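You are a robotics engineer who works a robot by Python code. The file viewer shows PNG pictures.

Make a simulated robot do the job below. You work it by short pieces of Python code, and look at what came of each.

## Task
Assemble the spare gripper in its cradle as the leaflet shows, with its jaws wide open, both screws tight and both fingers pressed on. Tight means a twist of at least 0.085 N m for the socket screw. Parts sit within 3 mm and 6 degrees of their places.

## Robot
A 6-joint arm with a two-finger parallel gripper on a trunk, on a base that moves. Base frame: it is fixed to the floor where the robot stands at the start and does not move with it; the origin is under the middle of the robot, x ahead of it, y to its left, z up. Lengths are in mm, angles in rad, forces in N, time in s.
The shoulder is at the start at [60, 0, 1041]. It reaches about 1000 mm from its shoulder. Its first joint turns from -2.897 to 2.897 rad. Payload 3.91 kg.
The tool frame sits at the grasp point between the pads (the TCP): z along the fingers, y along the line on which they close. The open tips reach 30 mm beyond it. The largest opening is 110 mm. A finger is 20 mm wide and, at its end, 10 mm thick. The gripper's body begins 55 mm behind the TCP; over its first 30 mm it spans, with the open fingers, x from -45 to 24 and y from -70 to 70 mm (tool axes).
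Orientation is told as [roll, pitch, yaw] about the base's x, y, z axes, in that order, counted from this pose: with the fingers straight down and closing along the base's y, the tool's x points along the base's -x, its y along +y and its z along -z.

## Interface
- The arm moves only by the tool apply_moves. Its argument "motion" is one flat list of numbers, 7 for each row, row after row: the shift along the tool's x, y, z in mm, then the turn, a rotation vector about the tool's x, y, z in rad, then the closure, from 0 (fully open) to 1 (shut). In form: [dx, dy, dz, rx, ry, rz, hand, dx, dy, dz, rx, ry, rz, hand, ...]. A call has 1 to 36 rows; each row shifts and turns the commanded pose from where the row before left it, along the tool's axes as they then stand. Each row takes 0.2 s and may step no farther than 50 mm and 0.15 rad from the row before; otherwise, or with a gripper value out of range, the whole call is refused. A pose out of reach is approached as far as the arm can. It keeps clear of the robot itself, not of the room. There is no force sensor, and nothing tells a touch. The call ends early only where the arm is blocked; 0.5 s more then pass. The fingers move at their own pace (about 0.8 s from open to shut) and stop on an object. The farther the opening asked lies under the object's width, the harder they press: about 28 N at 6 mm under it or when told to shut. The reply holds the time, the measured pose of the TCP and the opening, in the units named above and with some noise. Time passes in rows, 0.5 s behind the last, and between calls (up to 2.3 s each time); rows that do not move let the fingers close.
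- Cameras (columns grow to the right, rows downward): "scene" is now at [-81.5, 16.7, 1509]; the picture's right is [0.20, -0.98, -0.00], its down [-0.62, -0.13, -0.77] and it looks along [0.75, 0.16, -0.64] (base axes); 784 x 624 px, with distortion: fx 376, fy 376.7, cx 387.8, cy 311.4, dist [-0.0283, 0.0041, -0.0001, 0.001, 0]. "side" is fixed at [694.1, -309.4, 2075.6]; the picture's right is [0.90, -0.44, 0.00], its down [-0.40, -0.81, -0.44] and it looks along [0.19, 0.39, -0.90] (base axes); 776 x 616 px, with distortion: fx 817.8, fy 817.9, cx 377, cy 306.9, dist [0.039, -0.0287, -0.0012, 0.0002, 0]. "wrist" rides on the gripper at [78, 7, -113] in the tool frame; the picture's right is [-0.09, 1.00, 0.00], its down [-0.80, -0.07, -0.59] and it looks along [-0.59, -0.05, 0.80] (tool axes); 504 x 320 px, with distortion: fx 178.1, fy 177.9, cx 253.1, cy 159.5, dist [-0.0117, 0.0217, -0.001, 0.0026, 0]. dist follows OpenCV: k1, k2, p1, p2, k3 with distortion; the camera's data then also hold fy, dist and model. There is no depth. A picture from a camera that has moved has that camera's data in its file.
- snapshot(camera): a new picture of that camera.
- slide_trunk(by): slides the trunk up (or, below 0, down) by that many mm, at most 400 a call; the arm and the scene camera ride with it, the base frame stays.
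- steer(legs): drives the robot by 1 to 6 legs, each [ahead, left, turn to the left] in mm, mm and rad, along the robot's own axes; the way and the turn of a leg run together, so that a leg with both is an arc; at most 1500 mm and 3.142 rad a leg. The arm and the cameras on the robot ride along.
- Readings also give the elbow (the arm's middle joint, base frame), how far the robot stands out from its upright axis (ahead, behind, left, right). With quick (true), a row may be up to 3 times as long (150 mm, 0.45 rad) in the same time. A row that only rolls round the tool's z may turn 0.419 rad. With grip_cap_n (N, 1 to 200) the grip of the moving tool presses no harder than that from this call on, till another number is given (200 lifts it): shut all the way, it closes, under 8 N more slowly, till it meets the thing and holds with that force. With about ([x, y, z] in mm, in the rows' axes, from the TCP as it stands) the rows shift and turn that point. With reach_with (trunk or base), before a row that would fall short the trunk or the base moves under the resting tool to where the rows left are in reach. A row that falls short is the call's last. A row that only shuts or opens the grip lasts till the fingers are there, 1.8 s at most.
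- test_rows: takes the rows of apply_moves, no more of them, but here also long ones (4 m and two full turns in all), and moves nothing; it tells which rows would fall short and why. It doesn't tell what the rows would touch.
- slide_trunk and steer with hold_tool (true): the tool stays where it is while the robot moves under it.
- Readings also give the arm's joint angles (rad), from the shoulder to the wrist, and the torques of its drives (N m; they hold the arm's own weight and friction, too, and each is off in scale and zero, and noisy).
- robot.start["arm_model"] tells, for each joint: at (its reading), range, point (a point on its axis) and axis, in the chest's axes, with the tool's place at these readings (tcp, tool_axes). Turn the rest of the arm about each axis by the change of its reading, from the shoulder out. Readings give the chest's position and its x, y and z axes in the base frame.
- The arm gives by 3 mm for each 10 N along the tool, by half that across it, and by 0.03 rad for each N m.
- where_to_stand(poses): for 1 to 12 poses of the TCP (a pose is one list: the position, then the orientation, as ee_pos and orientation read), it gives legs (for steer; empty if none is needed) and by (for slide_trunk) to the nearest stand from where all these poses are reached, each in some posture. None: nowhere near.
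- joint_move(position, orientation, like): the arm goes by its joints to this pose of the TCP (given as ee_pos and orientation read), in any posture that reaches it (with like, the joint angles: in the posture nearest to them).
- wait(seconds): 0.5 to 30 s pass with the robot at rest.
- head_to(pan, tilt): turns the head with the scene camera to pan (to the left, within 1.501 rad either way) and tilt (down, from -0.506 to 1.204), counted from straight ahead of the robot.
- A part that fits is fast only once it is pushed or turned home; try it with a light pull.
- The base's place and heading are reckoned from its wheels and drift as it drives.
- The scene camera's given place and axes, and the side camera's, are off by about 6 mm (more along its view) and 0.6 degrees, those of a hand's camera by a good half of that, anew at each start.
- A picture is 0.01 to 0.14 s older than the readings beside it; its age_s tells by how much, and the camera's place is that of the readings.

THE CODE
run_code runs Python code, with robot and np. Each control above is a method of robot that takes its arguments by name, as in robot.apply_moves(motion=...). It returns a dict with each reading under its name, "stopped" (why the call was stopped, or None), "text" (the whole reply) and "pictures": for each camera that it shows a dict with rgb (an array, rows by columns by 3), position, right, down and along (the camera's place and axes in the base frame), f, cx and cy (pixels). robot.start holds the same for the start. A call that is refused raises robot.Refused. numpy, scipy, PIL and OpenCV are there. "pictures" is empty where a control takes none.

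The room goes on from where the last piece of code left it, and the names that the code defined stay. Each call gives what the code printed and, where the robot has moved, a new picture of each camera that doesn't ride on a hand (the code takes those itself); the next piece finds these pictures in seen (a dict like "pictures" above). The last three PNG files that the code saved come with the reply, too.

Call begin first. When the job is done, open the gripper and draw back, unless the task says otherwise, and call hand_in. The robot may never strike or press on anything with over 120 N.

Request:
begin()

```text
The code runs in /workdir/runs/start0.
clock: 0.0
ee_pos: [325.5, -361.3, 1133.5]
orientation: [0.001, 0.0, 0.0]
opening: 109.7
joint angles: [0.792, 0.351, 0.0, 1.426, 0.0, 1.365, -0.792]
joint torques: [0.45, -16.36, 0.45, -8.73, -0.85, 0.03, -0.13]
elbow: [131.9, -70.7, 1462.6]
trunk travel left (down, up): [-456.0, 84.0]
robot x, y, heading: [-0.3, -1.3, -0.004]
stands out: [423.0, 280.0, 280.0, 432.0]
chest position: [-0.5, -2.0, 1040.6]
chest axes: [[1.0, 0.0, -0.0003], [0.0, 1.0, 0.001], [0.0003, -0.001, 1.0]]
head pan, tilt: [0.202, 0.691]
at 0 s; pictures: scene, side
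```

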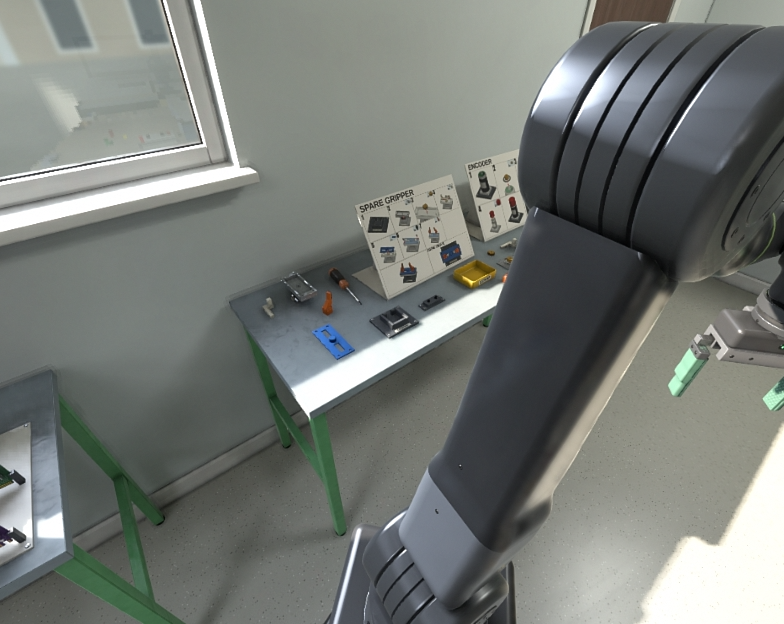

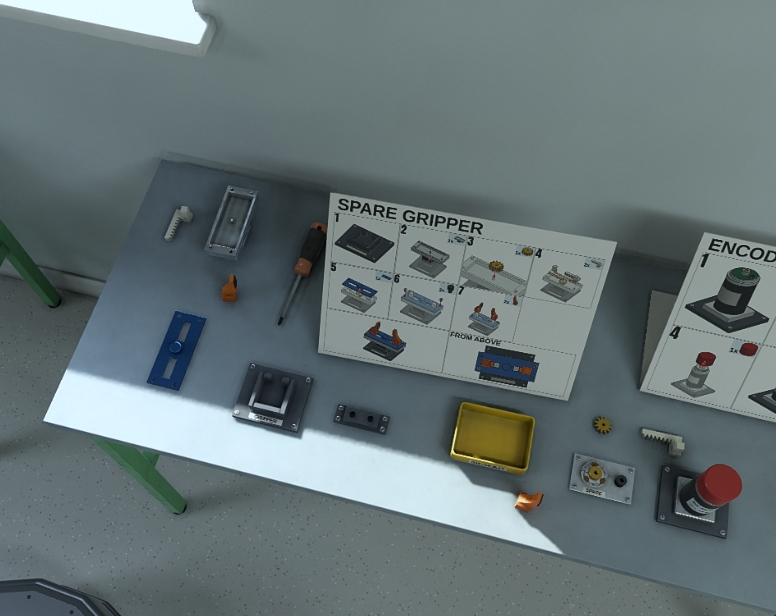

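```python
import cv2, json
from PIL import Image
s=robot.start
for k,v in s.items():
    if k!='pictures': print(k, v)
for k,p in s['pictures'].items():
    print(k,{a:b for a,b in p.items() if a!='rgb'})
im=s['pictures']['side']['rgb']
Image.fromarray(im[180:410,300:630]).resize((1320,920),Image.LANCZOS).save('a.png')
Image.fromarray(im[160:450,120:420]).resize((1200,1160),Image.LANCZOS).save('b.png')
Image.fromarray(im[380:560,420:776]).resize((1424,720),Image.LANCZOS).save('c.png')
print([m for m in dir(robot) if not m.startswith('_')])
```

```text
stopped None
text clock: 0.0
ee_pos: [325.5, -361.3, 1133.5]
orientation: [0.001, 0.0, 0.0]
opening: 109.7
joint angles: [0.792, 0.351, 0.0, 1.426, 0.0, 1.365, -0.792]
joint torques: [0.45, -16.36, 0.45, -8.73, -0.85, 0.03, -0.13]
elbow: [131.9, -70.7, 1462.6]
trunk travel left (down, up): [-456.0, 84.0]
robot x, y, heading: [-0.3, -1.3, -0.004]
stands out: [423.0, 280.0, 280.0, 432.0]
chest position: [-0.5, -2.0, 1040.6]
chest axes: [[1.0, 0.0, -0.0003], [0.0, 1.0, 0.001], [0.0003, -0.001, 1.0]]
head pan, tilt: [0.202, 0.691]
clock 0.0
ee_pos [325.5, -361.3, 1133.5]
orientation [0.001, 0.0, 0.0]
opening 109.7
joint angles [0.792, 0.351, 0.0, 1.426, 0.0, 1.365, -0.792]
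joint torques [0.45, -16.36, 0.45, -8.73, -0.85, 0.03, -0.13]
elbow [131.9, -70.7, 1462.6]
trunk travel left (down, up) [-456.0, 84.0]
robot x, y, heading [-0.3, -1.3, -0.004]
stands out [423.0, 280.0, 280.0, 432.0]
chest position [-0.5, -2.0, 1040.6]
chest axes [[1.0, 0.0, -0.0003], [0.0, 1.0, 0.001], [0.0003, -0.001, 1.0]]
head pan, tilt [0.202, 0.691]
arm_model {'at': [0.79168, 0.35133, 0.0, 1.42576, 0.0, 1.36467, -0.79168], 'range': [[-2.86234, 2.86234], [-1.46608, 2.05949], [0.0, 0.0], [0.03491, 2.6529], [-2.86234, 2.86234], [-2.00713, 2.00713], [-3.00197, 3.00197]], 'point': [[59.7, 0.8, -179.9], [59.6, 1.0, 0.1], [90.8, -30.4, 121.3], [130.5, -70.4, 421.2], [202.5, -143.5, 348.8], [324.6, -359.7, 298.9], [324.6, -359.8, 228.9]], 'axis': [[0.0003, -0.001, -1.0], [0.7115, 0.7027, -0.0004], [0.0, 0.0, 0.0], [0.7115, 0.7027, -0.0004], [0.6879, -0.6966, -0.2038], [0.7115, 0.7027, -0.0005], [0.0003, -0.001, -1.0]], 'slides': [False, False, False, False, False, False, False], 'tcp': [324.7, -359.9, 93.9], 'tool_axes': [[-1.0, 0.0, -0.0003], [0.0, 1.0, -0.001], [0.0003, -0.001, -1.0]]}
scene {'position': array([ -81.5,   16.7, 1509. ]), 'right': array([ 0.2016, -0.9795, -0.001 ]), 'down': array([-0.6248, -0.1278, -0.7703]), 'along': array([ 0.7544,  0.1559, -0.6377]), 'f': 376.0, 'cx': 387.8, 'cy': 311.4, 'fy': 376.7, 'dist': array([-0.0283,  0.0041, -0.0001,  0.001 ,  0.    ]), 'model': 'radial', 'age_s': 0.028}
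wrist {'position': array([ 247.8, -355.3, 1245.5]), 'right': array([8.88e-02, 9.96e-01, 5.00e-04]), 'down': array([ 0.801 , -0.0717,  0.5944]), 'along': array([ 0.5921, -0.0523, -0.8042]), 'f': 178.1, 'cx': 253.1, 'cy': 159.5, 'fy': 177.9, 'dist': array([-0.0117,  0.0217, -0.001 ,  0.0026,  0.    ]), 'model': 'radial', 'age_s': 0.026}
side {'position': array([ 694.1, -309.4, 2075.6]), 'right': array([ 0.8963, -0.4434,  0.    ]), 'down': array([-0.3986, -0.8058, -0.438 ]), 'along': array([ 0.1942,  0.3926, -0.899 ]), 'f': 817.8, 'cx': 377.0, 'cy': 306.9, 'fy': 817.9, 'dist': array([ 0.039 , -0.0287, -0.0012,  0.0002,  0.    ]), 'model': 'radial', 'age_s': 0.02}
['Refused', 'start']
at 0 s; pictures: a.png, b.png, c.png
```

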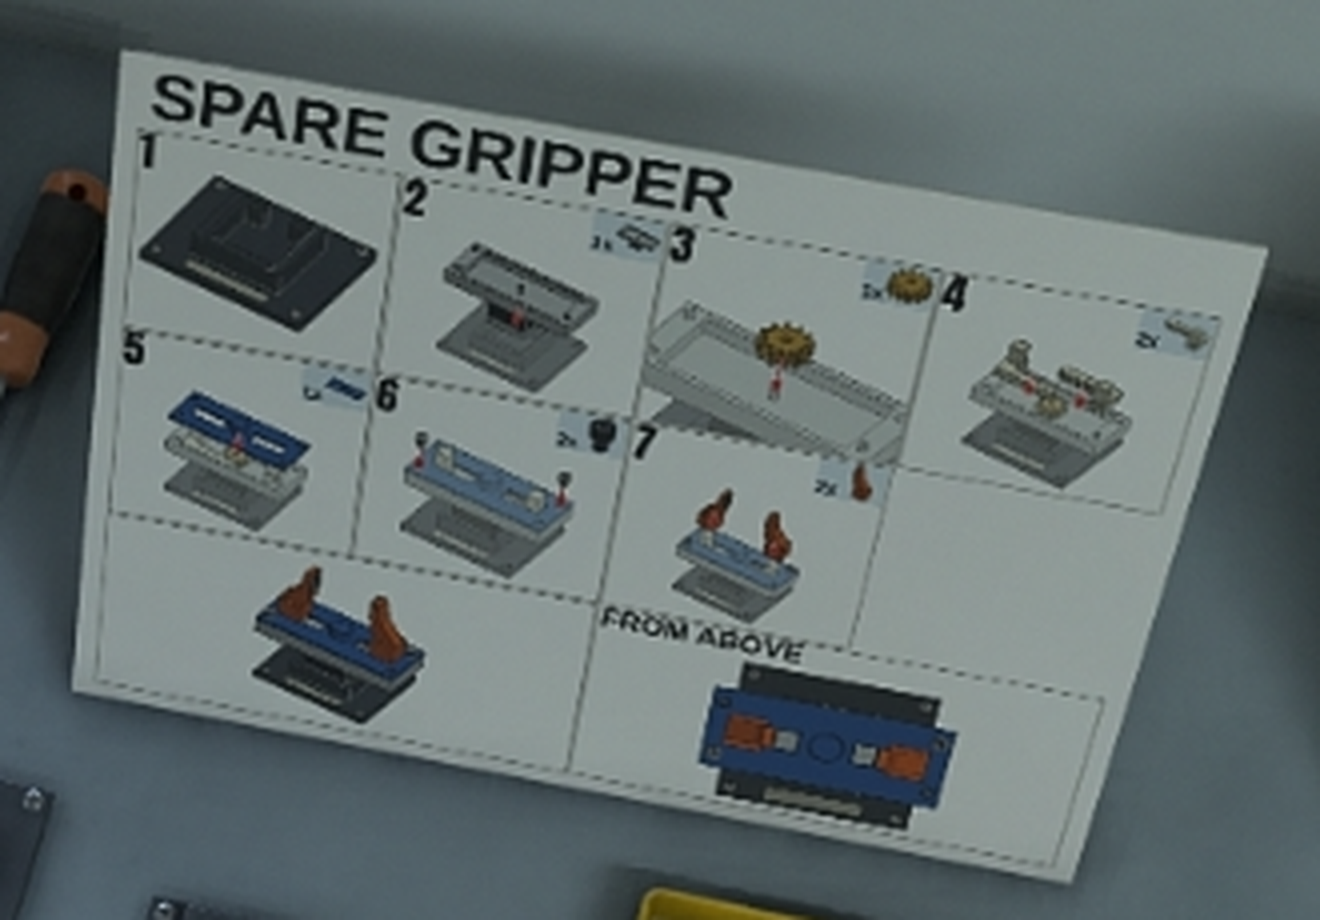

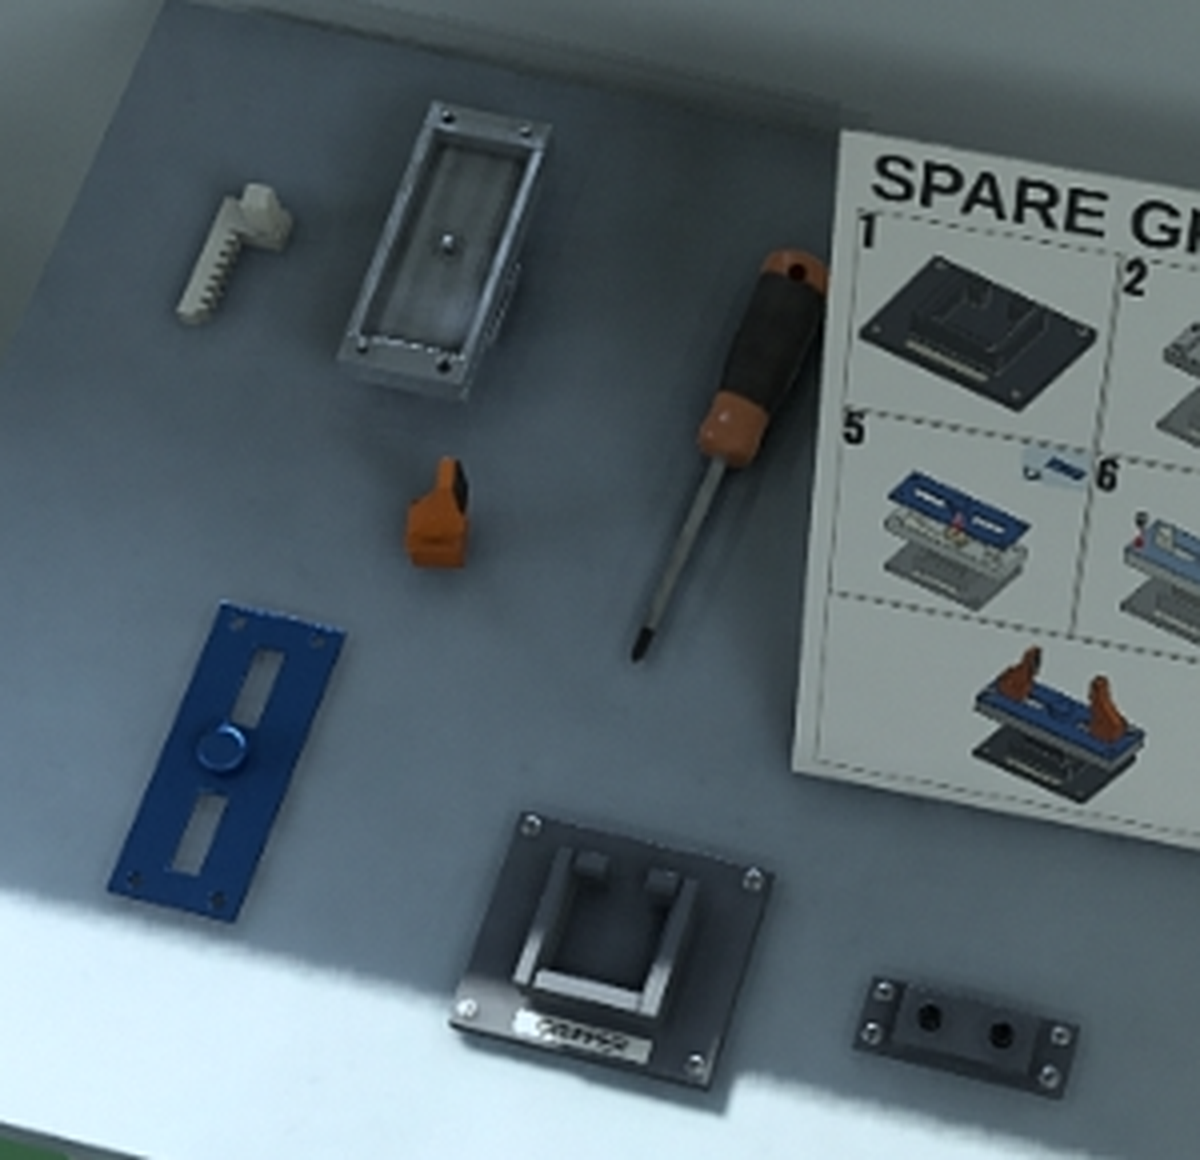

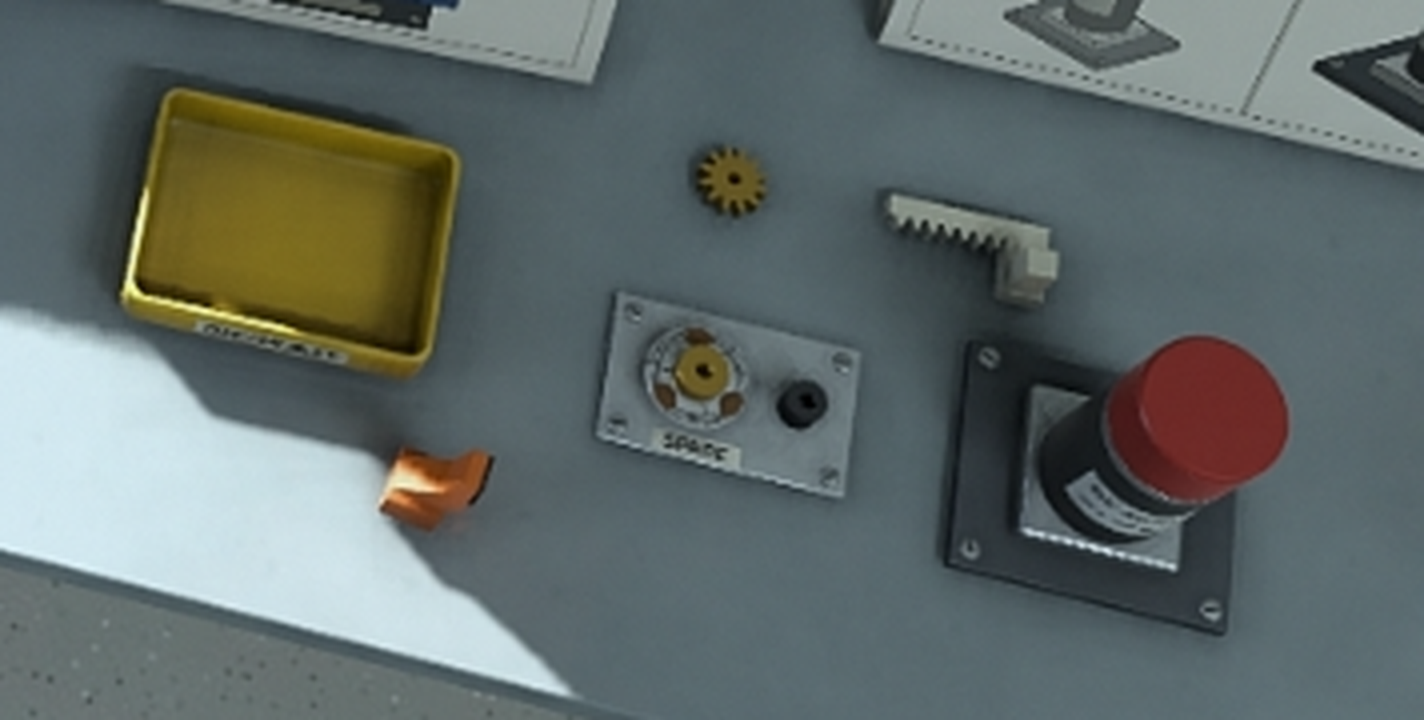

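```python
from scipy.spatial.transform import Rotation as Rot
np.set_printoptions(precision=3,suppress=True,linewidth=160)
def Kof(p): return np.array([[p['f'],0,p['cx']],[0,p.get('fy',p['f']),p['cy']],[0,0,1.]])
def Rof(p):
    R=np.array([p['right'],p['down'],p['along']],float).T
    u,_,vt=np.linalg.svd(R); return u@vt
def ray(p,uv):
    n=cv2.undistortPoints(np.array([[uv]],float),Kof(p),np.array(p['dist'],float))[0,0]
    d=Rof(p)@np.array([n[0],n[1],1.]); return np.array(p['position'],float),d/np.linalg.norm(d)
def onz(p,uv,z):
    o,d=ray(p,uv); return o+d*(z-o[2])/d[2]
def proj(p,X):
    X=np.atleast_2d(np.array(X,float)); c=(X-np.array(p['position']))@Rof(p)
    return cv2.projectPoints(c,np.zeros(3),np.zeros(3),Kof(p),np.array(p['dist'],float))[0].reshape(-1,2)
def tri(obs):
    A=np.zeros((3,3));b=np.zeros(3)
    for p,uv in obs:
        o,d=ray(p,uv);M=np.eye(3)-np.outer(d,d);A+=M;b+=M@o
    X=np.linalg.solve(A,b)
    return X,[np.round(proj(p,X)[0]-uv,1) for p,uv in obs]
def crop(im,box,sc,name,grid=None,gain=1.0,gamma=1.0):
    x0,y0,x1,y1=[int(v) for v in box]
    x0=max(x0,0);y0=max(y0,0);x1=min(x1,im.shape[1]);y1=min(y1,im.shape[0])
    c=cv2.resize(np.ascontiguousarray(im[y0:y1,x0:x1]),None,fx=sc,fy=sc,interpolation=cv2.INTER_CUBIC)
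    c=np.clip(255*(c/255.*gain)**gamma,0,255).astype(np.uint8)
    if grid:
        for x in range((x0//grid+1)*grid,x1,grid):
            X=int((x-x0+.5)*sc);cv2.line(c,(X,0),(X,8),(255,255,0),1);cv2.putText(c,str(x),(X-12,20),0,.4,(255,255,0),1)
        for y in range((y0//grid+1)*grid,y1,grid):
            Y=int((y-y0+.5)*sc);cv2.line(c,(0,Y),(8,Y),(255,255,0),1);cv2.putText(c,str(y),(10,Y+4),0,.4,(255,255,0),1)
    if name: Image.fromarray(c).save(name)
    return c
S0=s['pictures']['side'];C0=s['pictures']['scene']
for n,a,b in [('corner near',(310,414),(44,422)),('corner far',(229,301),(162,159)),('knob',(333,339),(175,347)),('leaf TL',(355,205),(330,193)),('leaf TR',(452,175),(616,242)),('leaf BL',(388,298),(318,352)),('tip',(361,304),(279,325))]:
    print(n,tri([(C0,a),(S0,b)]))
crop(C0['rgb'],(220,160,540,420),4,'a.png',20)
```

```text
corner near (array([389.869, 304.945, 774.856]), [array([-2.6, -1.4]), array([1.3, 4. ])])
corner far (array([744.406, 717.748, 772.358]), [array([-2.6, -1.5]), array([2.4, 4.3])])
knob (array([628.894, 327.367, 787.739]), [array([-2.9, -1.6]), array([1.8, 5.1])])
leaf TL (array([ 936.806,  332.969, 1045.532]), [array([-2.2, -1.5]), array([2.1, 4.8])])
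leaf TR (array([1275.865,   72.658, 1035.755]), [array([-2.6, -1.5]), array([2.3, 7. ])])
leaf BL (array([843.153, 213.683, 786.013]), [array([-2. , -1.2]), array([1.3, 4.2])])
tip (array([804.428, 292.256, 779.753]), [array([-2.1, -1.2]), array([1.4, 4.2])])
at 0 s; pictures: a.png
```

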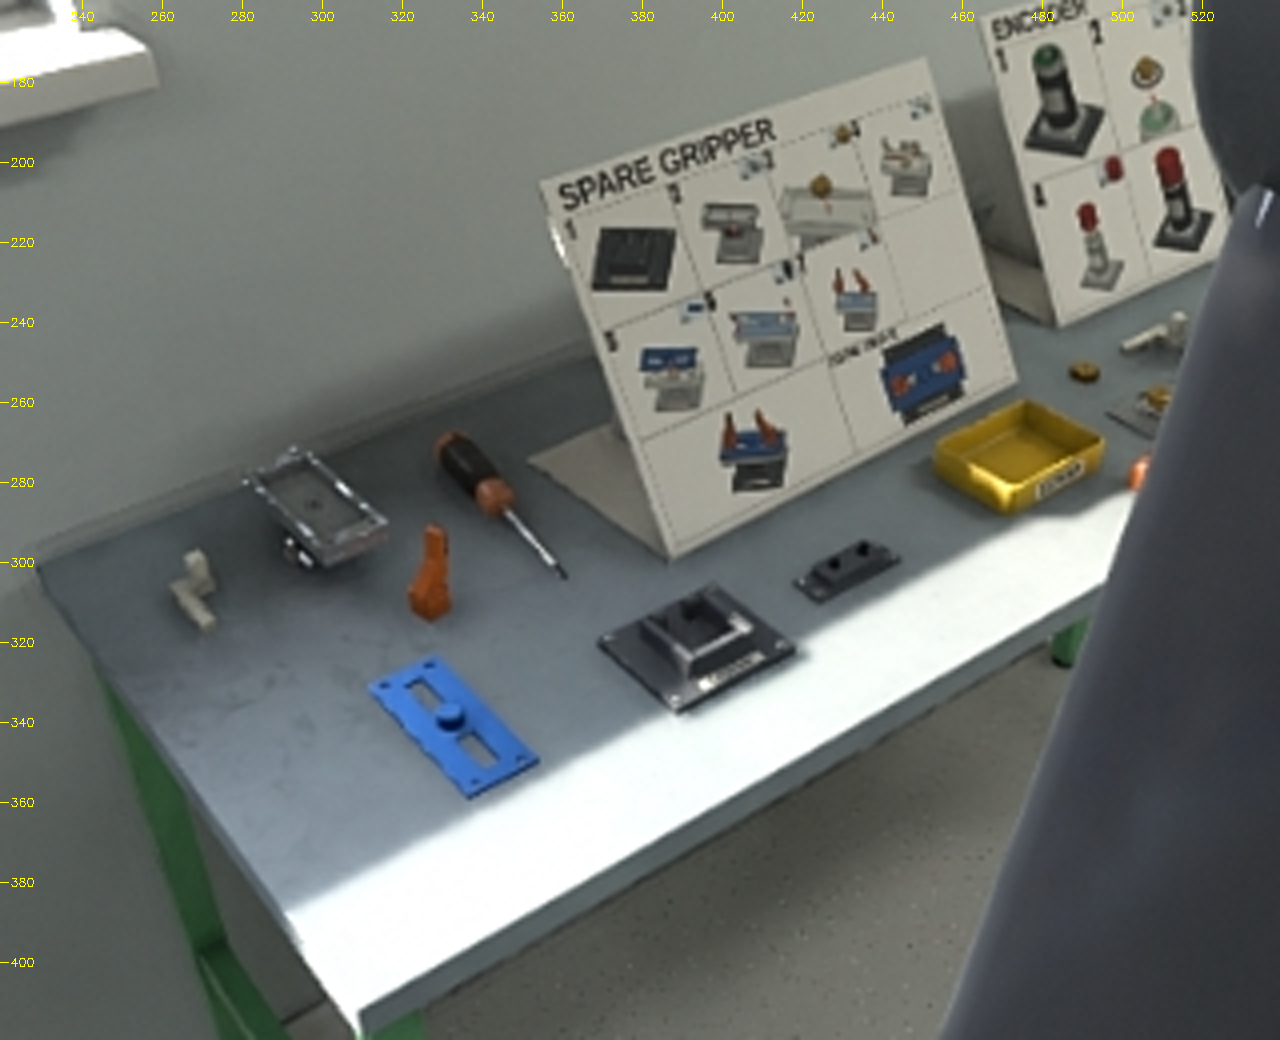

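```python
P={}
for n,uv,z in [('c near',(44,422),775),('c far',(162,159),775),('edge',(776,612),775),('cradle',(273,396),790),('cover',(176,348),780),('housing',(232,220),820),('rackA',(178,222),782),('fingA',(229,295),785),('sd handle',(312,245),790),('sd tip',(279,325),778),('screws',(362,417),790),('bin',(492,437),785),('fingB',(523,503),785),('pinion',(603,425),780),('rackB',(662,438),782),('leafBL',(318,352),778),('leafBR',(568,400),778),('motor',(692,503),790)]:
    P[n]=onz(S0,uv,z)
u=P['edge']-P['c near'];u/=np.linalg.norm(u);v=np.array([-u[1],u[0],0]);print(u,v,np.arctan2(v[1],v[0]))
for n,X in P.items(): print(n,X,((X-P['c near'])@u).round(),((X-P['c near'])@v).round())
print(robot.start['arm_model'])
```

```text
[ 0.758 -0.653  0.   ] [0.653 0.758 0.   ] 0.8597977878030199
c near [389.925 312.482 775.   ] 0.0 0.0
c far [743.606 727.309 775.   ] -3.0 545.0
edge [1282.243 -456.042  775.   ] 1178.0 0.0
cradle [744.203 181.106 790.   ] 354.0 132.0
cover [629.864 338.943 780.   ] 165.0 177.0
housing [808.696 510.166 820.   ] 188.0 423.0
rackA [721.232 574.856 782.   ] 80.0 415.0
fingA [748.982 390.981 785.   ] 221.0 294.0
sd handle [921.486 416.267 790.   ] 335.0 426.0
sd tip [805.508 301.587 778.   ] 322.0 263.0
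screws [860.676  82.848 790.   ] 507.0 133.0
bin [1036.179  -39.863  785.   ] 720.0 155.0
fingB [1026.367 -153.951  785.   ] 787.0 62.0
pinion [1210.775 -101.478  780.   ] 892.0 222.0
rackB [1283.391 -162.349  782.   ] 987.0 223.0
leafBL [845.3  224.94 778.  ] 402.0 231.0
leafBR [1183.387  -39.008  778.   ] 831.0 251.0
motor [1260.615 -270.048  790.   ] 1040.0 127.0
{'at': [0.79168, 0.35133, 0.0, 1.42576, 0.0, 1.36467, -0.79168], 'range': [[-2.86234, 2.86234], [-1.46608, 2.05949], [0.0, 0.0], [0.03491, 2.6529], [-2.86234, 2.86234], [-2.00713, 2.00713], [-3.00197, 3.00197]], 'point': [[59.7, 0.8, -179.9], [59.6, 1.0, 0.1], [90.8, -30.4, 121.3], [130.5, -70.4, 421.2], [202.5, -143.5, 348.8], [324.6, -359.7, 298.9], [324.6, -359.8, 228.9]], 'axis': [[0.0003, -0.001, -1.0], [0.7115, 0.7027, -0.0004], [0.0, 0.0, 0.0], [0.7115, 0.7027, -0.0004], [0.6879, -0.6966, -0.2038], [0.7115, 0.7027, -0.0005], [0.0003, -0.001, -1.0]], 'slides': [False, False, False, False, False, False, False], 'tcp': [324.7, -359.9, 93.9], 'tool_axes': [[-1.0, 0.0, -0.0003], [0.0, 1.0, -0.001], [0.0003, -0.001, -1.0]]}
at 0 s; pictures: none, as the robot has not moved
```

```python
r=robot.head_to(pan=-0.9,tilt=0.9)
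print(r['text'])
```

```text
clock: 1.7
ee_pos: [325.4, -361.3, 1133.3]
orientation: [0.001, 0.0, 0.0]
opening: 109.7
joint angles: [0.792, 0.353, 0.0, 1.426, 0.0, 1.365, -0.792]
joint torques: [0.43, -16.47, 0.44, -8.7, -0.85, 0.06, -0.15]
elbow: [131.9, -70.7, 1462.6]
trunk travel left (down, up): [-456.0, 84.0]
robot x, y, heading: [-0.3, -1.3, -0.004]
stands out: [423.0, 280.0, 280.0, 432.0]
chest position: [-0.6, -2.1, 1040.6]
chest axes: [[1.0, 0.0, -0.0003], [0.0, 1.0, 0.001], [0.0003, -0.001, 1.0]]
head pan, tilt: [-0.899, 0.901]
at 2 s; pictures: scene, side
```

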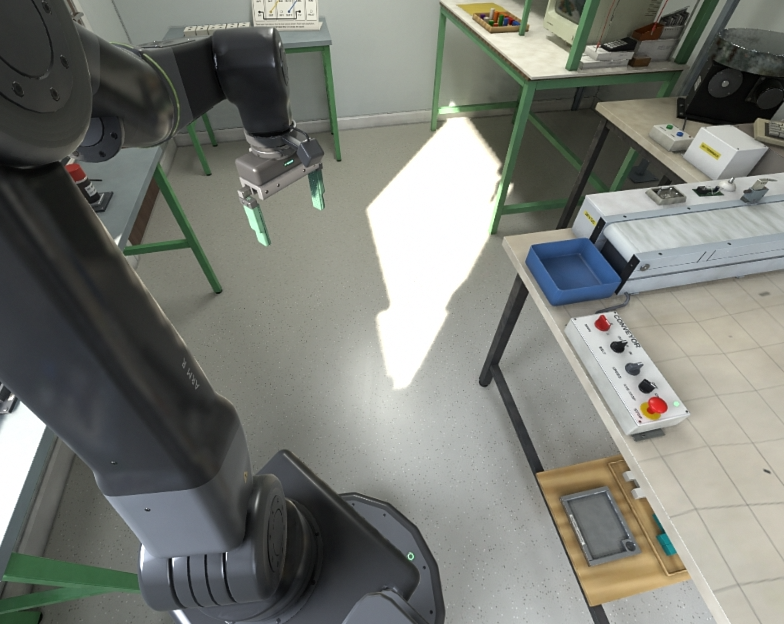

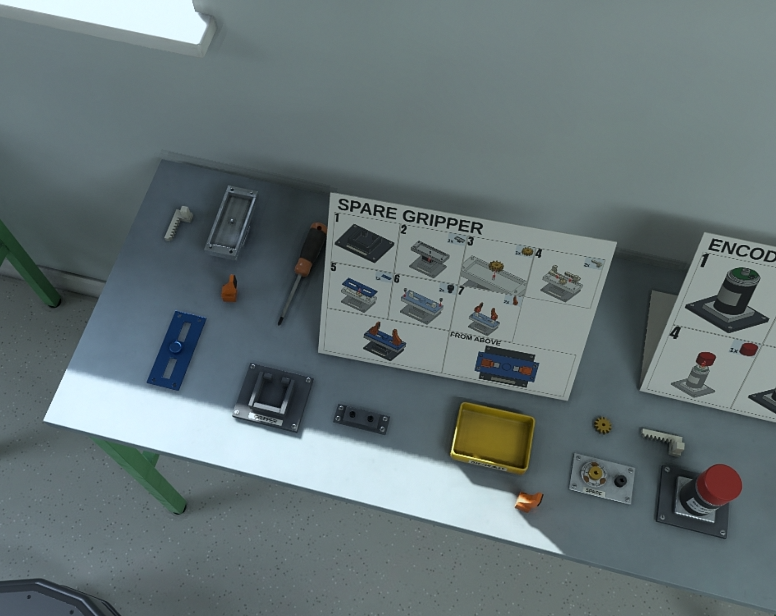

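```python
ims=[]
for i in range(8):
    r=robot.snapshot(camera='side'); ims.append(r['pictures']['side']['rgb'].astype(float))
SIDE_REF=np.mean(ims,0)
print(r['text'])
r=robot.steer(legs=[[420,-280,0],[0,0,0.864],[92,0,0]])
print(r['text'])
r=robot.head_to(pan=0.0,tilt=0.75)
```

```text
taken
clock: 8.1
ee_pos: [962.3, -185.9, 1133.3]
orientation: [0.0, -0.001, 0.888]
opening: 109.7
joint angles: [0.792, 0.353, 0.0, 1.426, 0.0, 1.365, -0.792]
joint torques: [0.41, -16.41, 0.4, -8.83, -0.9, 0.09, -0.15]
elbow: [615.0, -156.5, 1461.6]
trunk travel left (down, up): [-456.0, 84.0]
robot x, y, heading: [474.7, -212.3, 0.888]
stands out: [424.0, 280.0, 280.0, 432.0]
chest position: [475.6, -210.4, 1040.6]
chest axes: [[0.6304, 0.7763, -0.0005], [-0.7763, 0.6304, 0.001], [0.0011, -0.0003, 1.0]]
head pan, tilt: [-0.899, 0.901]
at 10 s; pictures: scene, side
```

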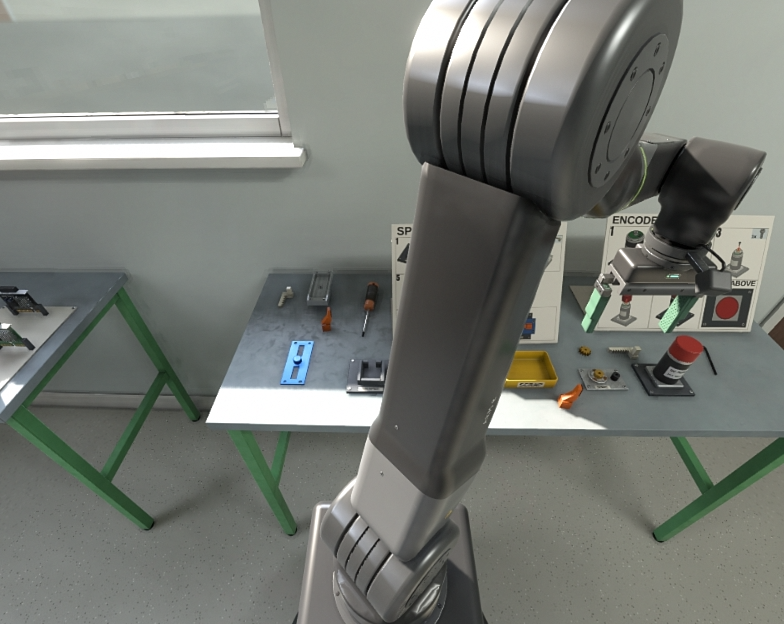

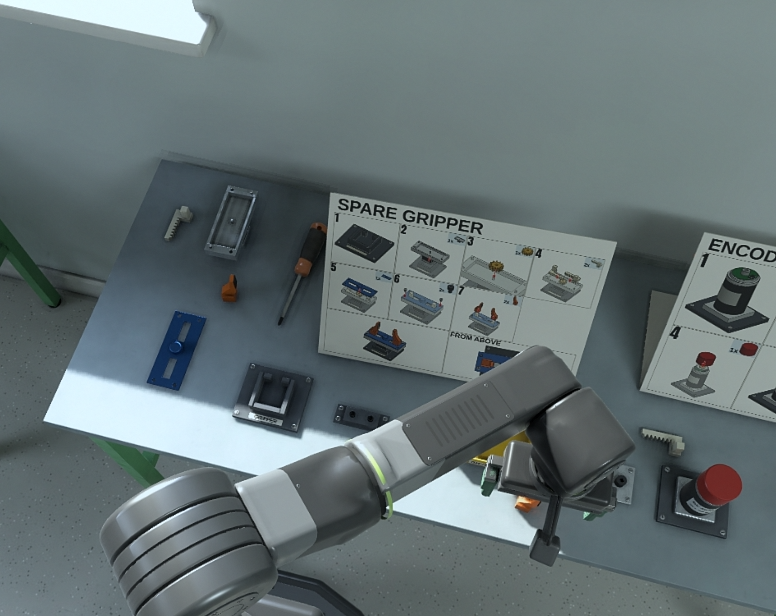

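```python
O=np.array([389.9,312.5,0.]); TH=0.860-np.pi/2
RT=Rot.from_euler('z',TH).as_matrix()   # columns u,v,z
def toT(X): return (np.array(X,float)-O)@RT
def toW(X): return RT@np.array(X,float)+O
R0=np.diag([-1.,1,-1])
ST={'r':None,'hand':0.0}
def upd(r):
    if 'ee_pos' in r: ST['r']=r
    return r
def pose(r=None):
    r=r or ST['r']
    return toT(r['ee_pos']), RT.T@Rot.from_euler('xyz',r['orientation']).as_matrix()@R0
def Rd(yaw=0,tilt=0,roll=0):
    # yaw 0: fingers down, closing along u, camera on the robot's side. tilt>0: fingers point away from the camera side
    B=np.array([[0,-1,0],[-1,0,0],[0,0,-1.]]).T
    return Rot.from_euler('z',yaw,degrees=True).as_matrix()@B@Rot.from_euler('y',-tilt,degrees=True).as_matrix()@Rot.from_euler('x',roll,degrees=True).as_matrix()
def ang(R):
    B=Rd(); e=Rot.from_matrix(B.T@R).as_euler('ZYX',degrees=True)
    return np.array([-e[0],-e[1],e[2]])
def rows_to(p0,Ra,p1,Rb,hand,step=40,rstep=0.14,n=None):
    rv=Rot.from_matrix(Ra.T@Rb).as_rotvec()
    if n is None: n=int(max(1,np.ceil(np.linalg.norm(p1-p0)/step),np.ceil(np.linalg.norm(rv)/rstep)))
    out=[];R=Ra.copy()
    for i in range(n):
        out.append(list(R.T@((p1-p0)/n))+list(rv/n)+[hand]); R=R@Rot.from_rotvec(rv/n).as_matrix()
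    return out
def run_rows(rows,**k):
    for i in range(0,len(rows),36):
        r=upd(robot.apply_moves(motion=[float(x) for row in rows[i:i+36] for x in row],**k))
        if r['stopped']: print('STOPPED',r['stopped']); break
    return r
def show(tag=''):
    p,R=pose(); r=ST['r']; print(tag,'p',p.round(2),'ang',ang(R).round(2),'open',r['opening'],'q',r['joint angles'],'t',r['clock'])
def goto(p,R=None,hand=None,step=40,rstep=0.14,**k):
    p0,Ra=pose()
    if R is None: R=Ra
    if hand is not None: ST['hand']=hand
    return run_rows(rows_to(p0,Ra,np.array(p,float),R,ST['hand'],step,rstep),**k)
def camT(p):
    q=dict(p); q['position']=toT(p['position'])
    for k in('right','down','along'): q[k]=np.array(p[k])@RT
    return q
PICS=[]
def snap(cam='wrist',n=1):
    ps=[robot.snapshot(camera=cam)['pictures'][cam] for i in range(n)]
    q=camT(ps[0]); 
    if n>1:
        q['rgb']=np.mean([p['rgb'].astype(np.float32) for p in ps],0).round().astype(np.uint8)
        for k in('position','right','down','along'): q[k]=np.mean([camT(p)[k] for p in ps],0)
    q['pose']=pose(); q['q']=ST['r']['joint angles']; q['open']=ST['r']['opening']; q['id']=len(PICS); q['cam']=cam; PICS.append(q); return q
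upd(r); show()
print(Rd())
w=snap(); print({k:v for k,v in w.items() if k!='rgb'})
crop(w['rgb'],(0,0,504,320),2.5,'a.png',20)
crop(seen['scene']['rgb'],(500,200,784,440),4,'b.png',20)
```

```text
p [ 758.95   -4.39 1133.4 ] ang [ 1.6   0.17 -0.  ] open 109.7 q [0.792, 0.353, 0.0, 1.426, 0.0, 1.365, -0.792] t 9.7
[[ 0. -1.  0.]
 [-1.  0.  0.]
 [ 0.  0. -1.]]
{'position': array([ 754.949,  -83.583, 1245.8  ]), 'right': array([-0.998,  0.059,  0.003]), 'down': array([0.049, 0.803, 0.594]), 'along': array([ 0.033,  0.593, -0.805]), 'f': 178.1, 'cx': 253.1, 'cy': 159.5, 'fy': 177.9, 'dist': array([-0.012,  0.022, -0.001,  0.003,  0.   ]), 'model': 'radial', 'age_s': 0.033, 'pose': (array([ 758.953,   -4.395, 1133.4  ]), array([[ 0.028, -1.   , -0.   ],
       [-1.   , -0.028,  0.003],
       [-0.003, -0.   , -1.   ]])), 'q': [0.792, 0.353, 0.0, 1.426, 0.0, 1.365, -0.792], 'open': 109.7, 'id': 0, 'cam': 'wrist'}
at 10 s; pictures: a.png, b.png
```

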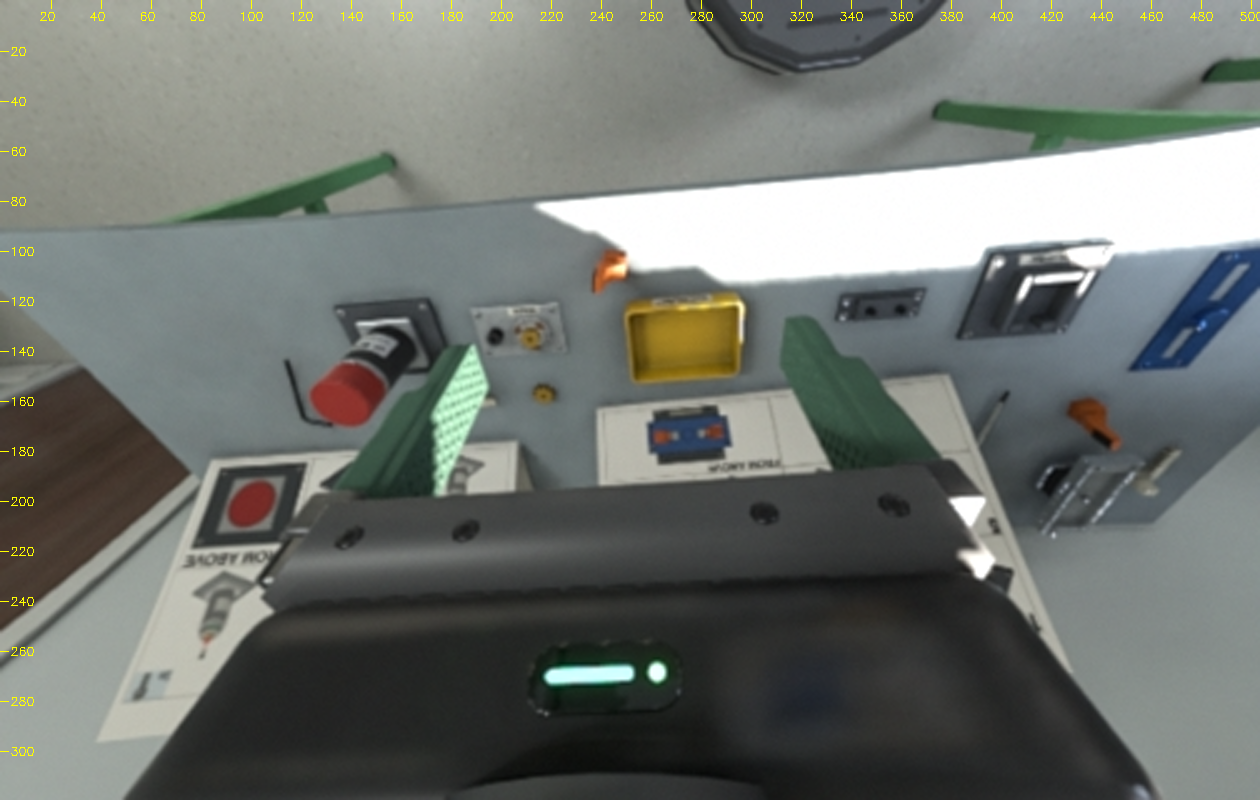

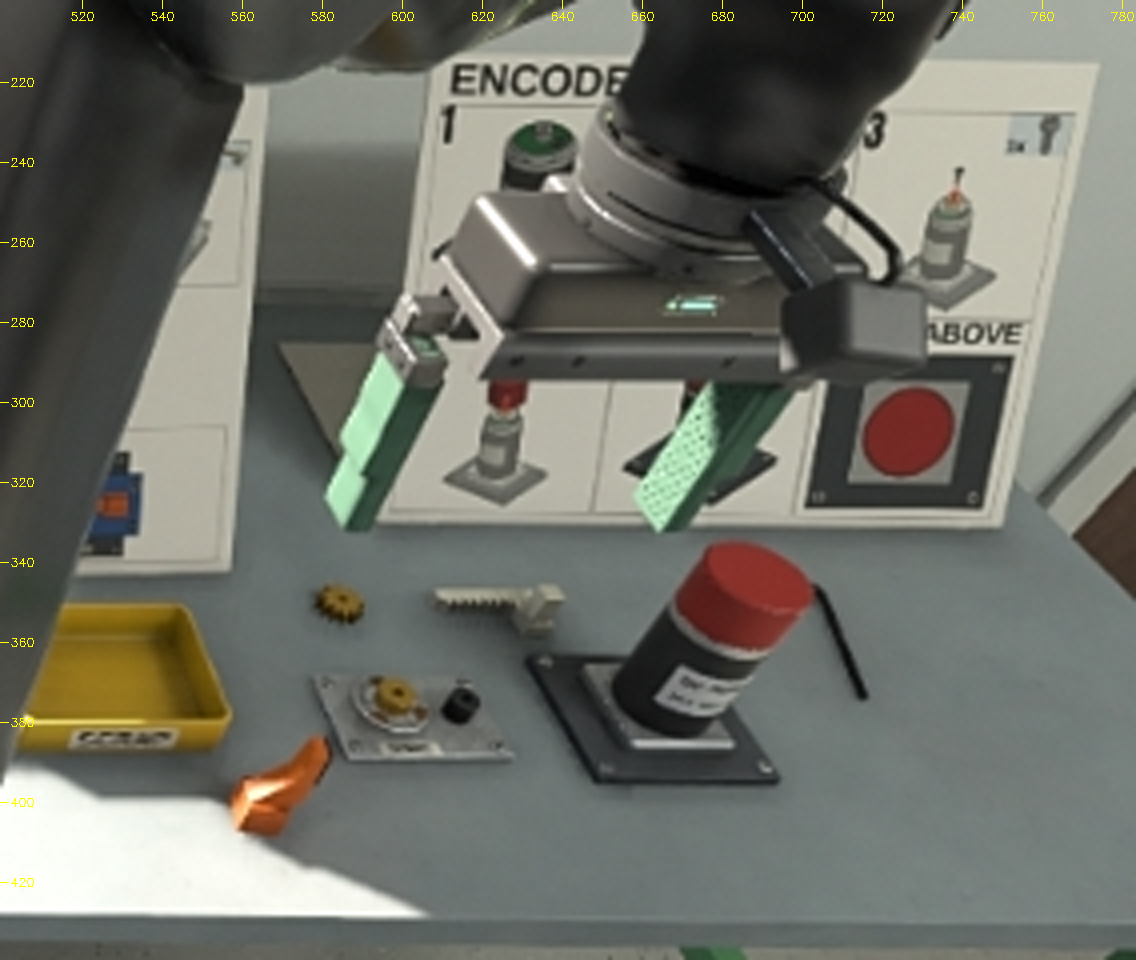

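```python
def up(p,box=(0,0,504,220),sc=3,name='a.png',**k):
    return crop(p['rgb'],box,sc,name,20,**k)
goto([520,90,1100],Rd(0)); show()
w=snap(); 
goto([507,140,900],Rd(0)); show()
w=snap(n=3); up(w,name='a.png')
goto([354,150,900],Rd(0)); show()
w=snap(n=3); up(w,name='b.png')
```

```text
p [ 520.6    87.16 1098.3 ] ang [ 0.11 -0.23 -0.11] open 109.7 q [0.164, 0.25, 0.0, 1.66, 0.002, 1.236, -0.138] t 11.6
 p [506.61 141.89 902.9 ] ang [ 0.06 -0.23 -0.17] open 109.7 q [0.115, 0.665, 0.0, 1.744, 0.003, 0.735, -0.091] t 13.8
 p [352.04 150.67 898.2 ] ang [-0.    0.34  0.29] open 109.7 q [-0.248, 0.675, 0.0, 1.754, -0.01, 0.707, 0.284] t 15.2
at 15 s; pictures: scene, side, a.png, b.png
```

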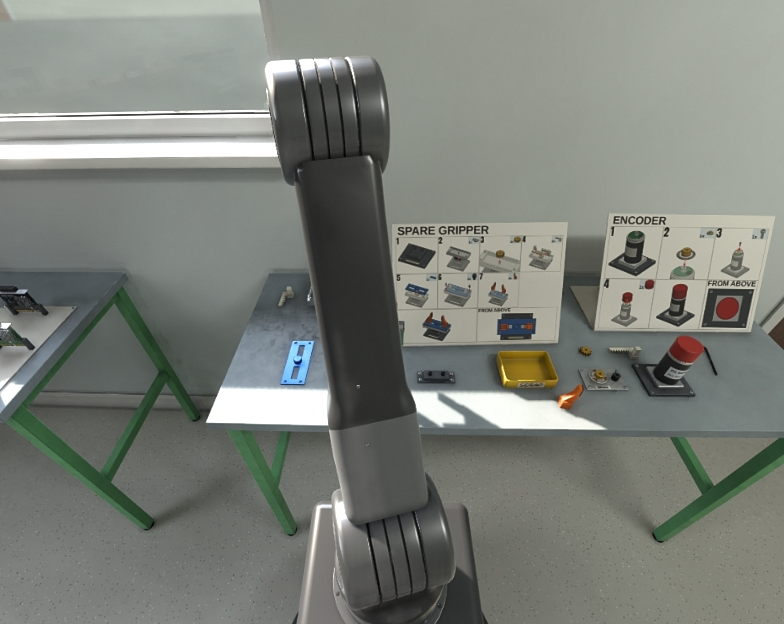

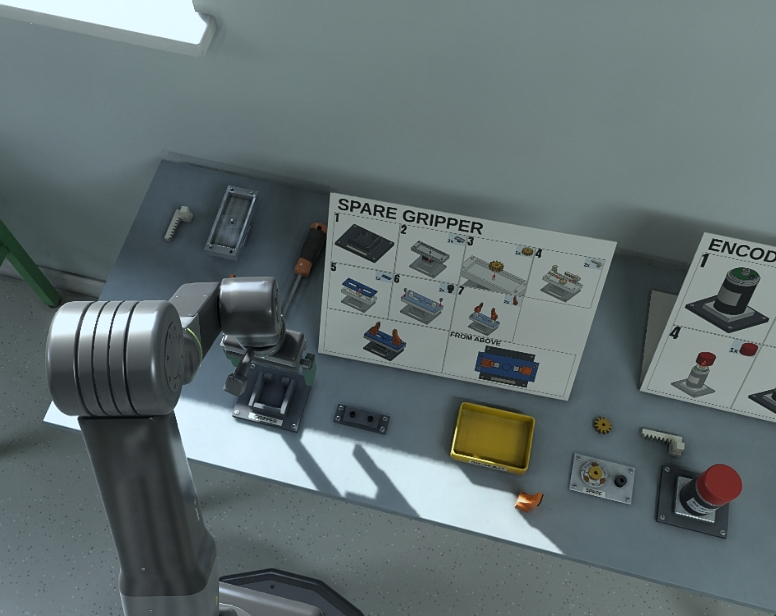

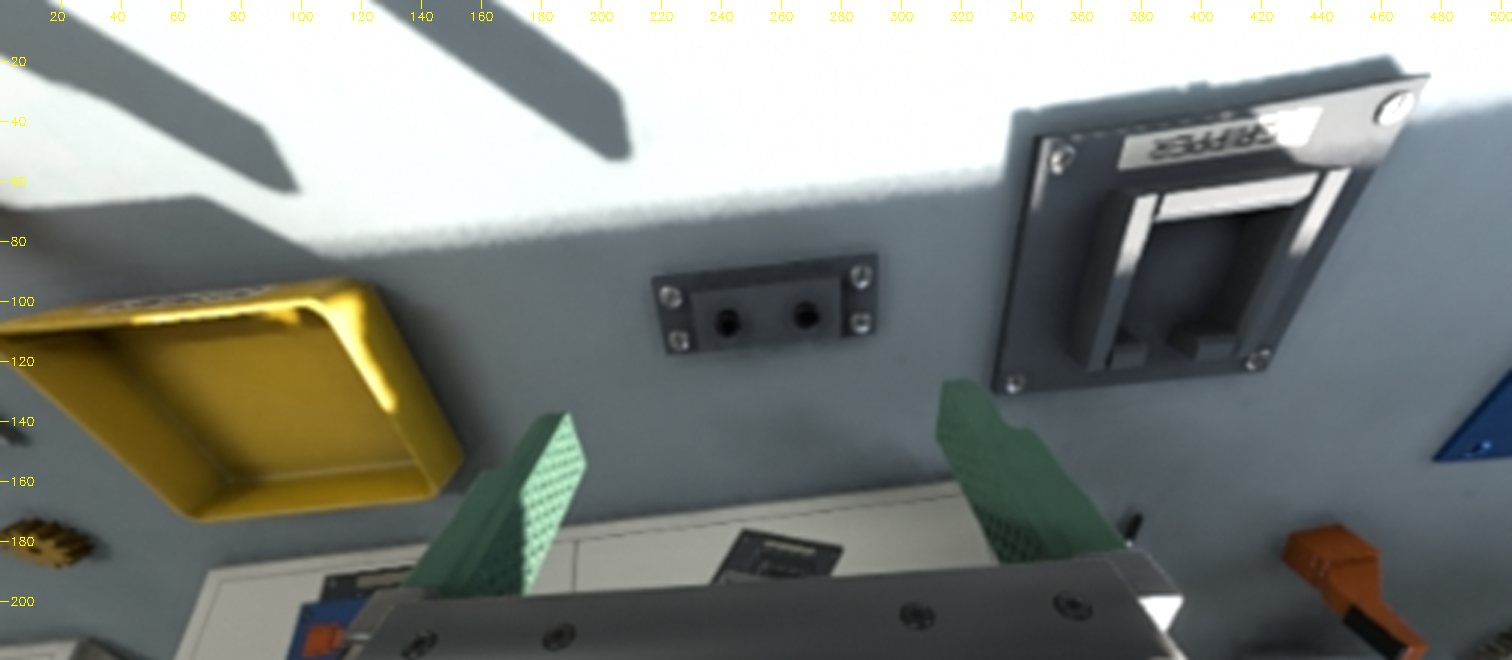

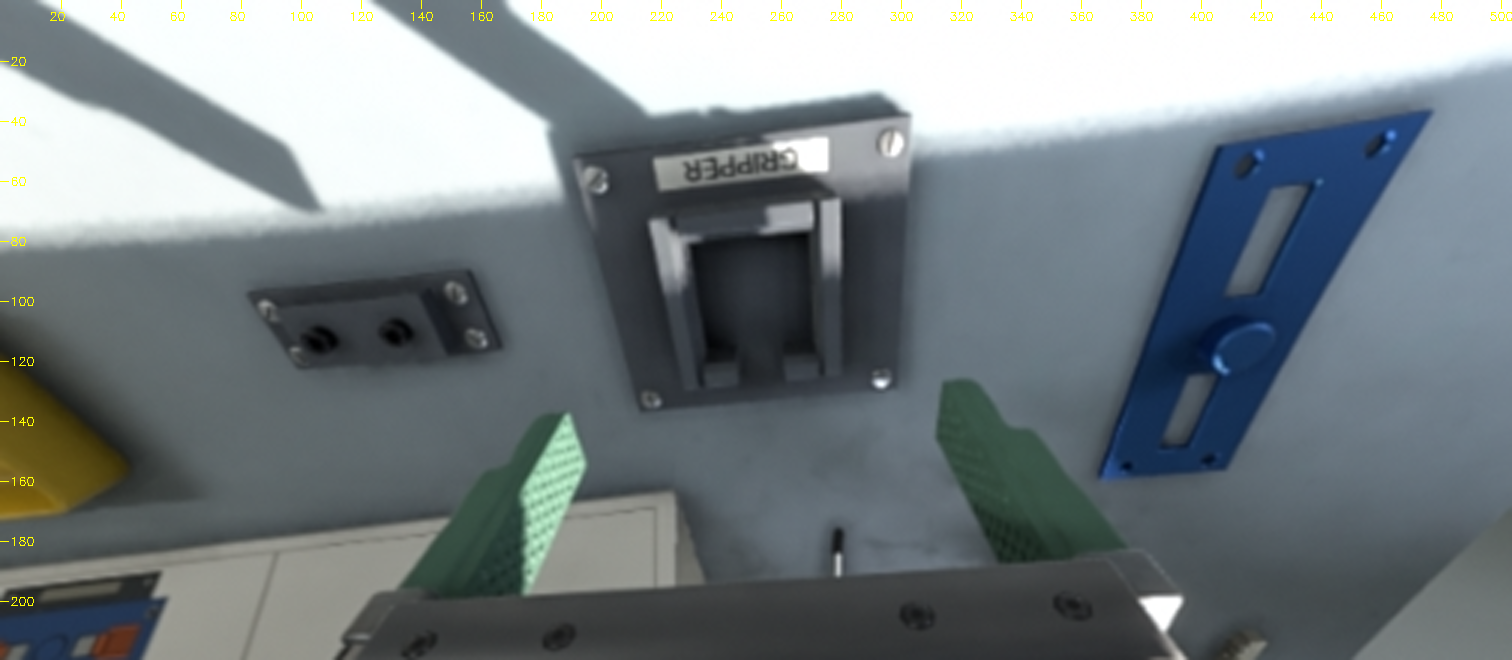

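```python
def rel(d=(0,0,0),rv=(0,0,0),n=1,hand=None,**k):
    # d in bench axes
    p,R=pose()
    if hand is not None: ST['hand']=hand
    return run_rows([list(R.T@np.array(d,float)/n)+list(R.T@np.array(rv,float)/n)+[ST['hand']]]*n,**k)
for i in range(3): rel(); show('zero')
for i in range(3): upd(robot.wait(seconds=0.5)); show('wait')
for i in range(8): rel((0.5,0,0)); show('+u')
for i in range(8): rel((-0.5,0,0)); show('-u')
for i in range(6): rel((0,0,0.5)); show('+z')
```

```text
zero p [351.89 150.54 897.9 ] ang [-0.    0.34  0.29] open 109.7 q [-0.248, 0.675, 0.0, 1.754, -0.009, 0.707, 0.283] t 15.5
zero p [351.97 150.61 897.9 ] ang [-0.    0.34  0.29] open 109.7 q [-0.248, 0.675, 0.0, 1.754, -0.009, 0.707, 0.283] t 15.8
zero p [351.97 150.61 897.9 ] ang [-0.    0.34  0.29] open 109.7 q [-0.248, 0.675, 0.0, 1.754, -0.009, 0.707, 0.283] t 16.1
wait p [351.97 150.61 897.9 ] ang [-0.    0.34  0.29] open 109.7 q [-0.248, 0.675, 0.0, 1.754, -0.009, 0.707, 0.283] t 16.6
wait p [351.97 150.61 897.9 ] ang [-0.    0.34  0.29] open 109.7 q [-0.248, 0.675, 0.0, 1.754, -0.009, 0.707, 0.283] t 17.1
wait p [351.97 150.61 897.9 ] ang [-0.    0.34  0.29] open 109.7 q [-0.248, 0.675, 0.0, 1.754, -0.009, 0.707, 0.283] t 17.6
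+u p [352.19 151.73 896.7 ] ang [0.   0.34 0.17] open 109.7 q [-0.246, 0.675, 0.0, 1.754, -0.009, 0.709, 0.281] t 18.3
+u p [351.75 150.55 898.4 ] ang [0.   0.34 0.17] open 109.7 q [-0.244, 0.674, 0.0, 1.754, -0.009, 0.71, 0.278] t 18.9
+u p [352.9  150.75 898.5 ] ang [0.   0.34 0.17] open 109.7 q [-0.243, 0.672, 0.0, 1.754, -0.009, 0.71, 0.276] t 19.3
+u p [353.61 150.7  898.9 ] ang [0.   0.34 0.17] open 109.7 q [-0.241, 0.67, 0.0, 1.756, -0.009, 0.71, 0.276] t 19.8
+u p [354.1  150.59 898.2 ] ang [0.   0.34 0.17] open 109.7 q [-0.241, 0.67, 0.0, 1.756, -0.009, 0.71, 0.276] t 20.1
+u p [355.1 150.8 899.1] ang [0.   0.34 0.17] open 109.7 q [-0.239, 0.67, 0.0, 1.756, -0.009, 0.71, 0.272] t 20.8
+u p [356.88 150.88 897.5 ] ang [0.   0.34 0.17] open 109.7 q [-0.237, 0.672, 0.0, 1.756, -0.009, 0.709, 0.271] t 21.2
+u p [356.88 150.88 897.5 ] ang [0.   0.34 0.17] open 109.7 q [-0.237, 0.672, 0.0, 1.756, -0.009, 0.709, 0.271] t 21.5
-u p [356.88 150.88 897.5 ] ang [-0.    0.34  0.29] open 109.7 q [-0.237, 0.672, 0.0, 1.756, -0.009, 0.709, 0.271] t 21.8
-u p [356.88 150.88 897.5 ] ang [-0.    0.34  0.29] open 109.7 q [-0.237, 0.672, 0.0, 1.756, -0.009, 0.709, 0.271] t 22.1
-u p [355.32 149.93 899.1 ] ang [-0.    0.34  0.29] open 109.7 q [-0.239, 0.672, 0.0, 1.756, -0.009, 0.71, 0.274] t 22.6
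-u p [353.75 151.61 899.1 ] ang [-0.    0.23  0.29] open 109.7 q [-0.239, 0.672, 0.0, 1.752, -0.009, 0.712, 0.274] t 23.3
-u p [354.41 150.99 899.7 ] ang [-0.    0.34  0.29] open 109.7 q [-0.241, 0.67, 0.0, 1.752, -0.009, 0.714, 0.276] t 23.8
-u p [354.05 150.95 899.2 ] ang [-0.    0.34  0.29] open 109.7 q [-0.241, 0.672, 0.0, 1.754, -0.009, 0.712, 0.276] t 24.3
-u p [353.8  151.39 898.7 ] ang [-0.    0.23  0.29] open 109.7 q [-0.243, 0.672, 0.0, 1.754, -0.009, 0.71, 0.278] t 24.8
-u p [353.72 151.33 898.6 ] ang [-0.    0.23  0.29] open 109.7 q [-0.243, 0.672, 0.0, 1.754, -0.009, 0.71, 0.278] t 25.1
+z p [353.58 151.34 899.  ] ang [0.   0.34 0.17] open 109.7 q [-0.243, 0.672, 0.0, 1.754, -0.009, 0.712, 0.278] t 25.6
+z p [354.27 149.16 900.2 ] ang [-0.    0.34  0.29] open 109.7 q [-0.244, 0.668, 0.0, 1.758, -0.009, 0.712, 0.279] t 26.1
+z p [353.77 150.05 900.7 ] ang [-0.    0.23  0.29] open 109.7 q [-0.243, 0.667, 0.0, 1.754, -0.009, 0.716, 0.278] t 26.8
+z p [352.63 150.91 900.3 ] ang [-0.    0.23  0.29] open 109.7 q [-0.243, 0.67, 0.0, 1.752, -0.009, 0.716, 0.278] t 27.3
+z p [352.55 150.85 900.5 ] ang [-0.    0.23  0.29] open 109.7 q [-0.243, 0.67, 0.0, 1.752, -0.009, 0.716, 0.278] t 27.6
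+z p [352.55 150.85 902.2 ] ang [-0.    0.34  0.29] open 109.7 q [-0.244, 0.665, 0.0, 1.752, -0.009, 0.721, 0.279] t 28.3
at 28 s; pictures: scene, side
```

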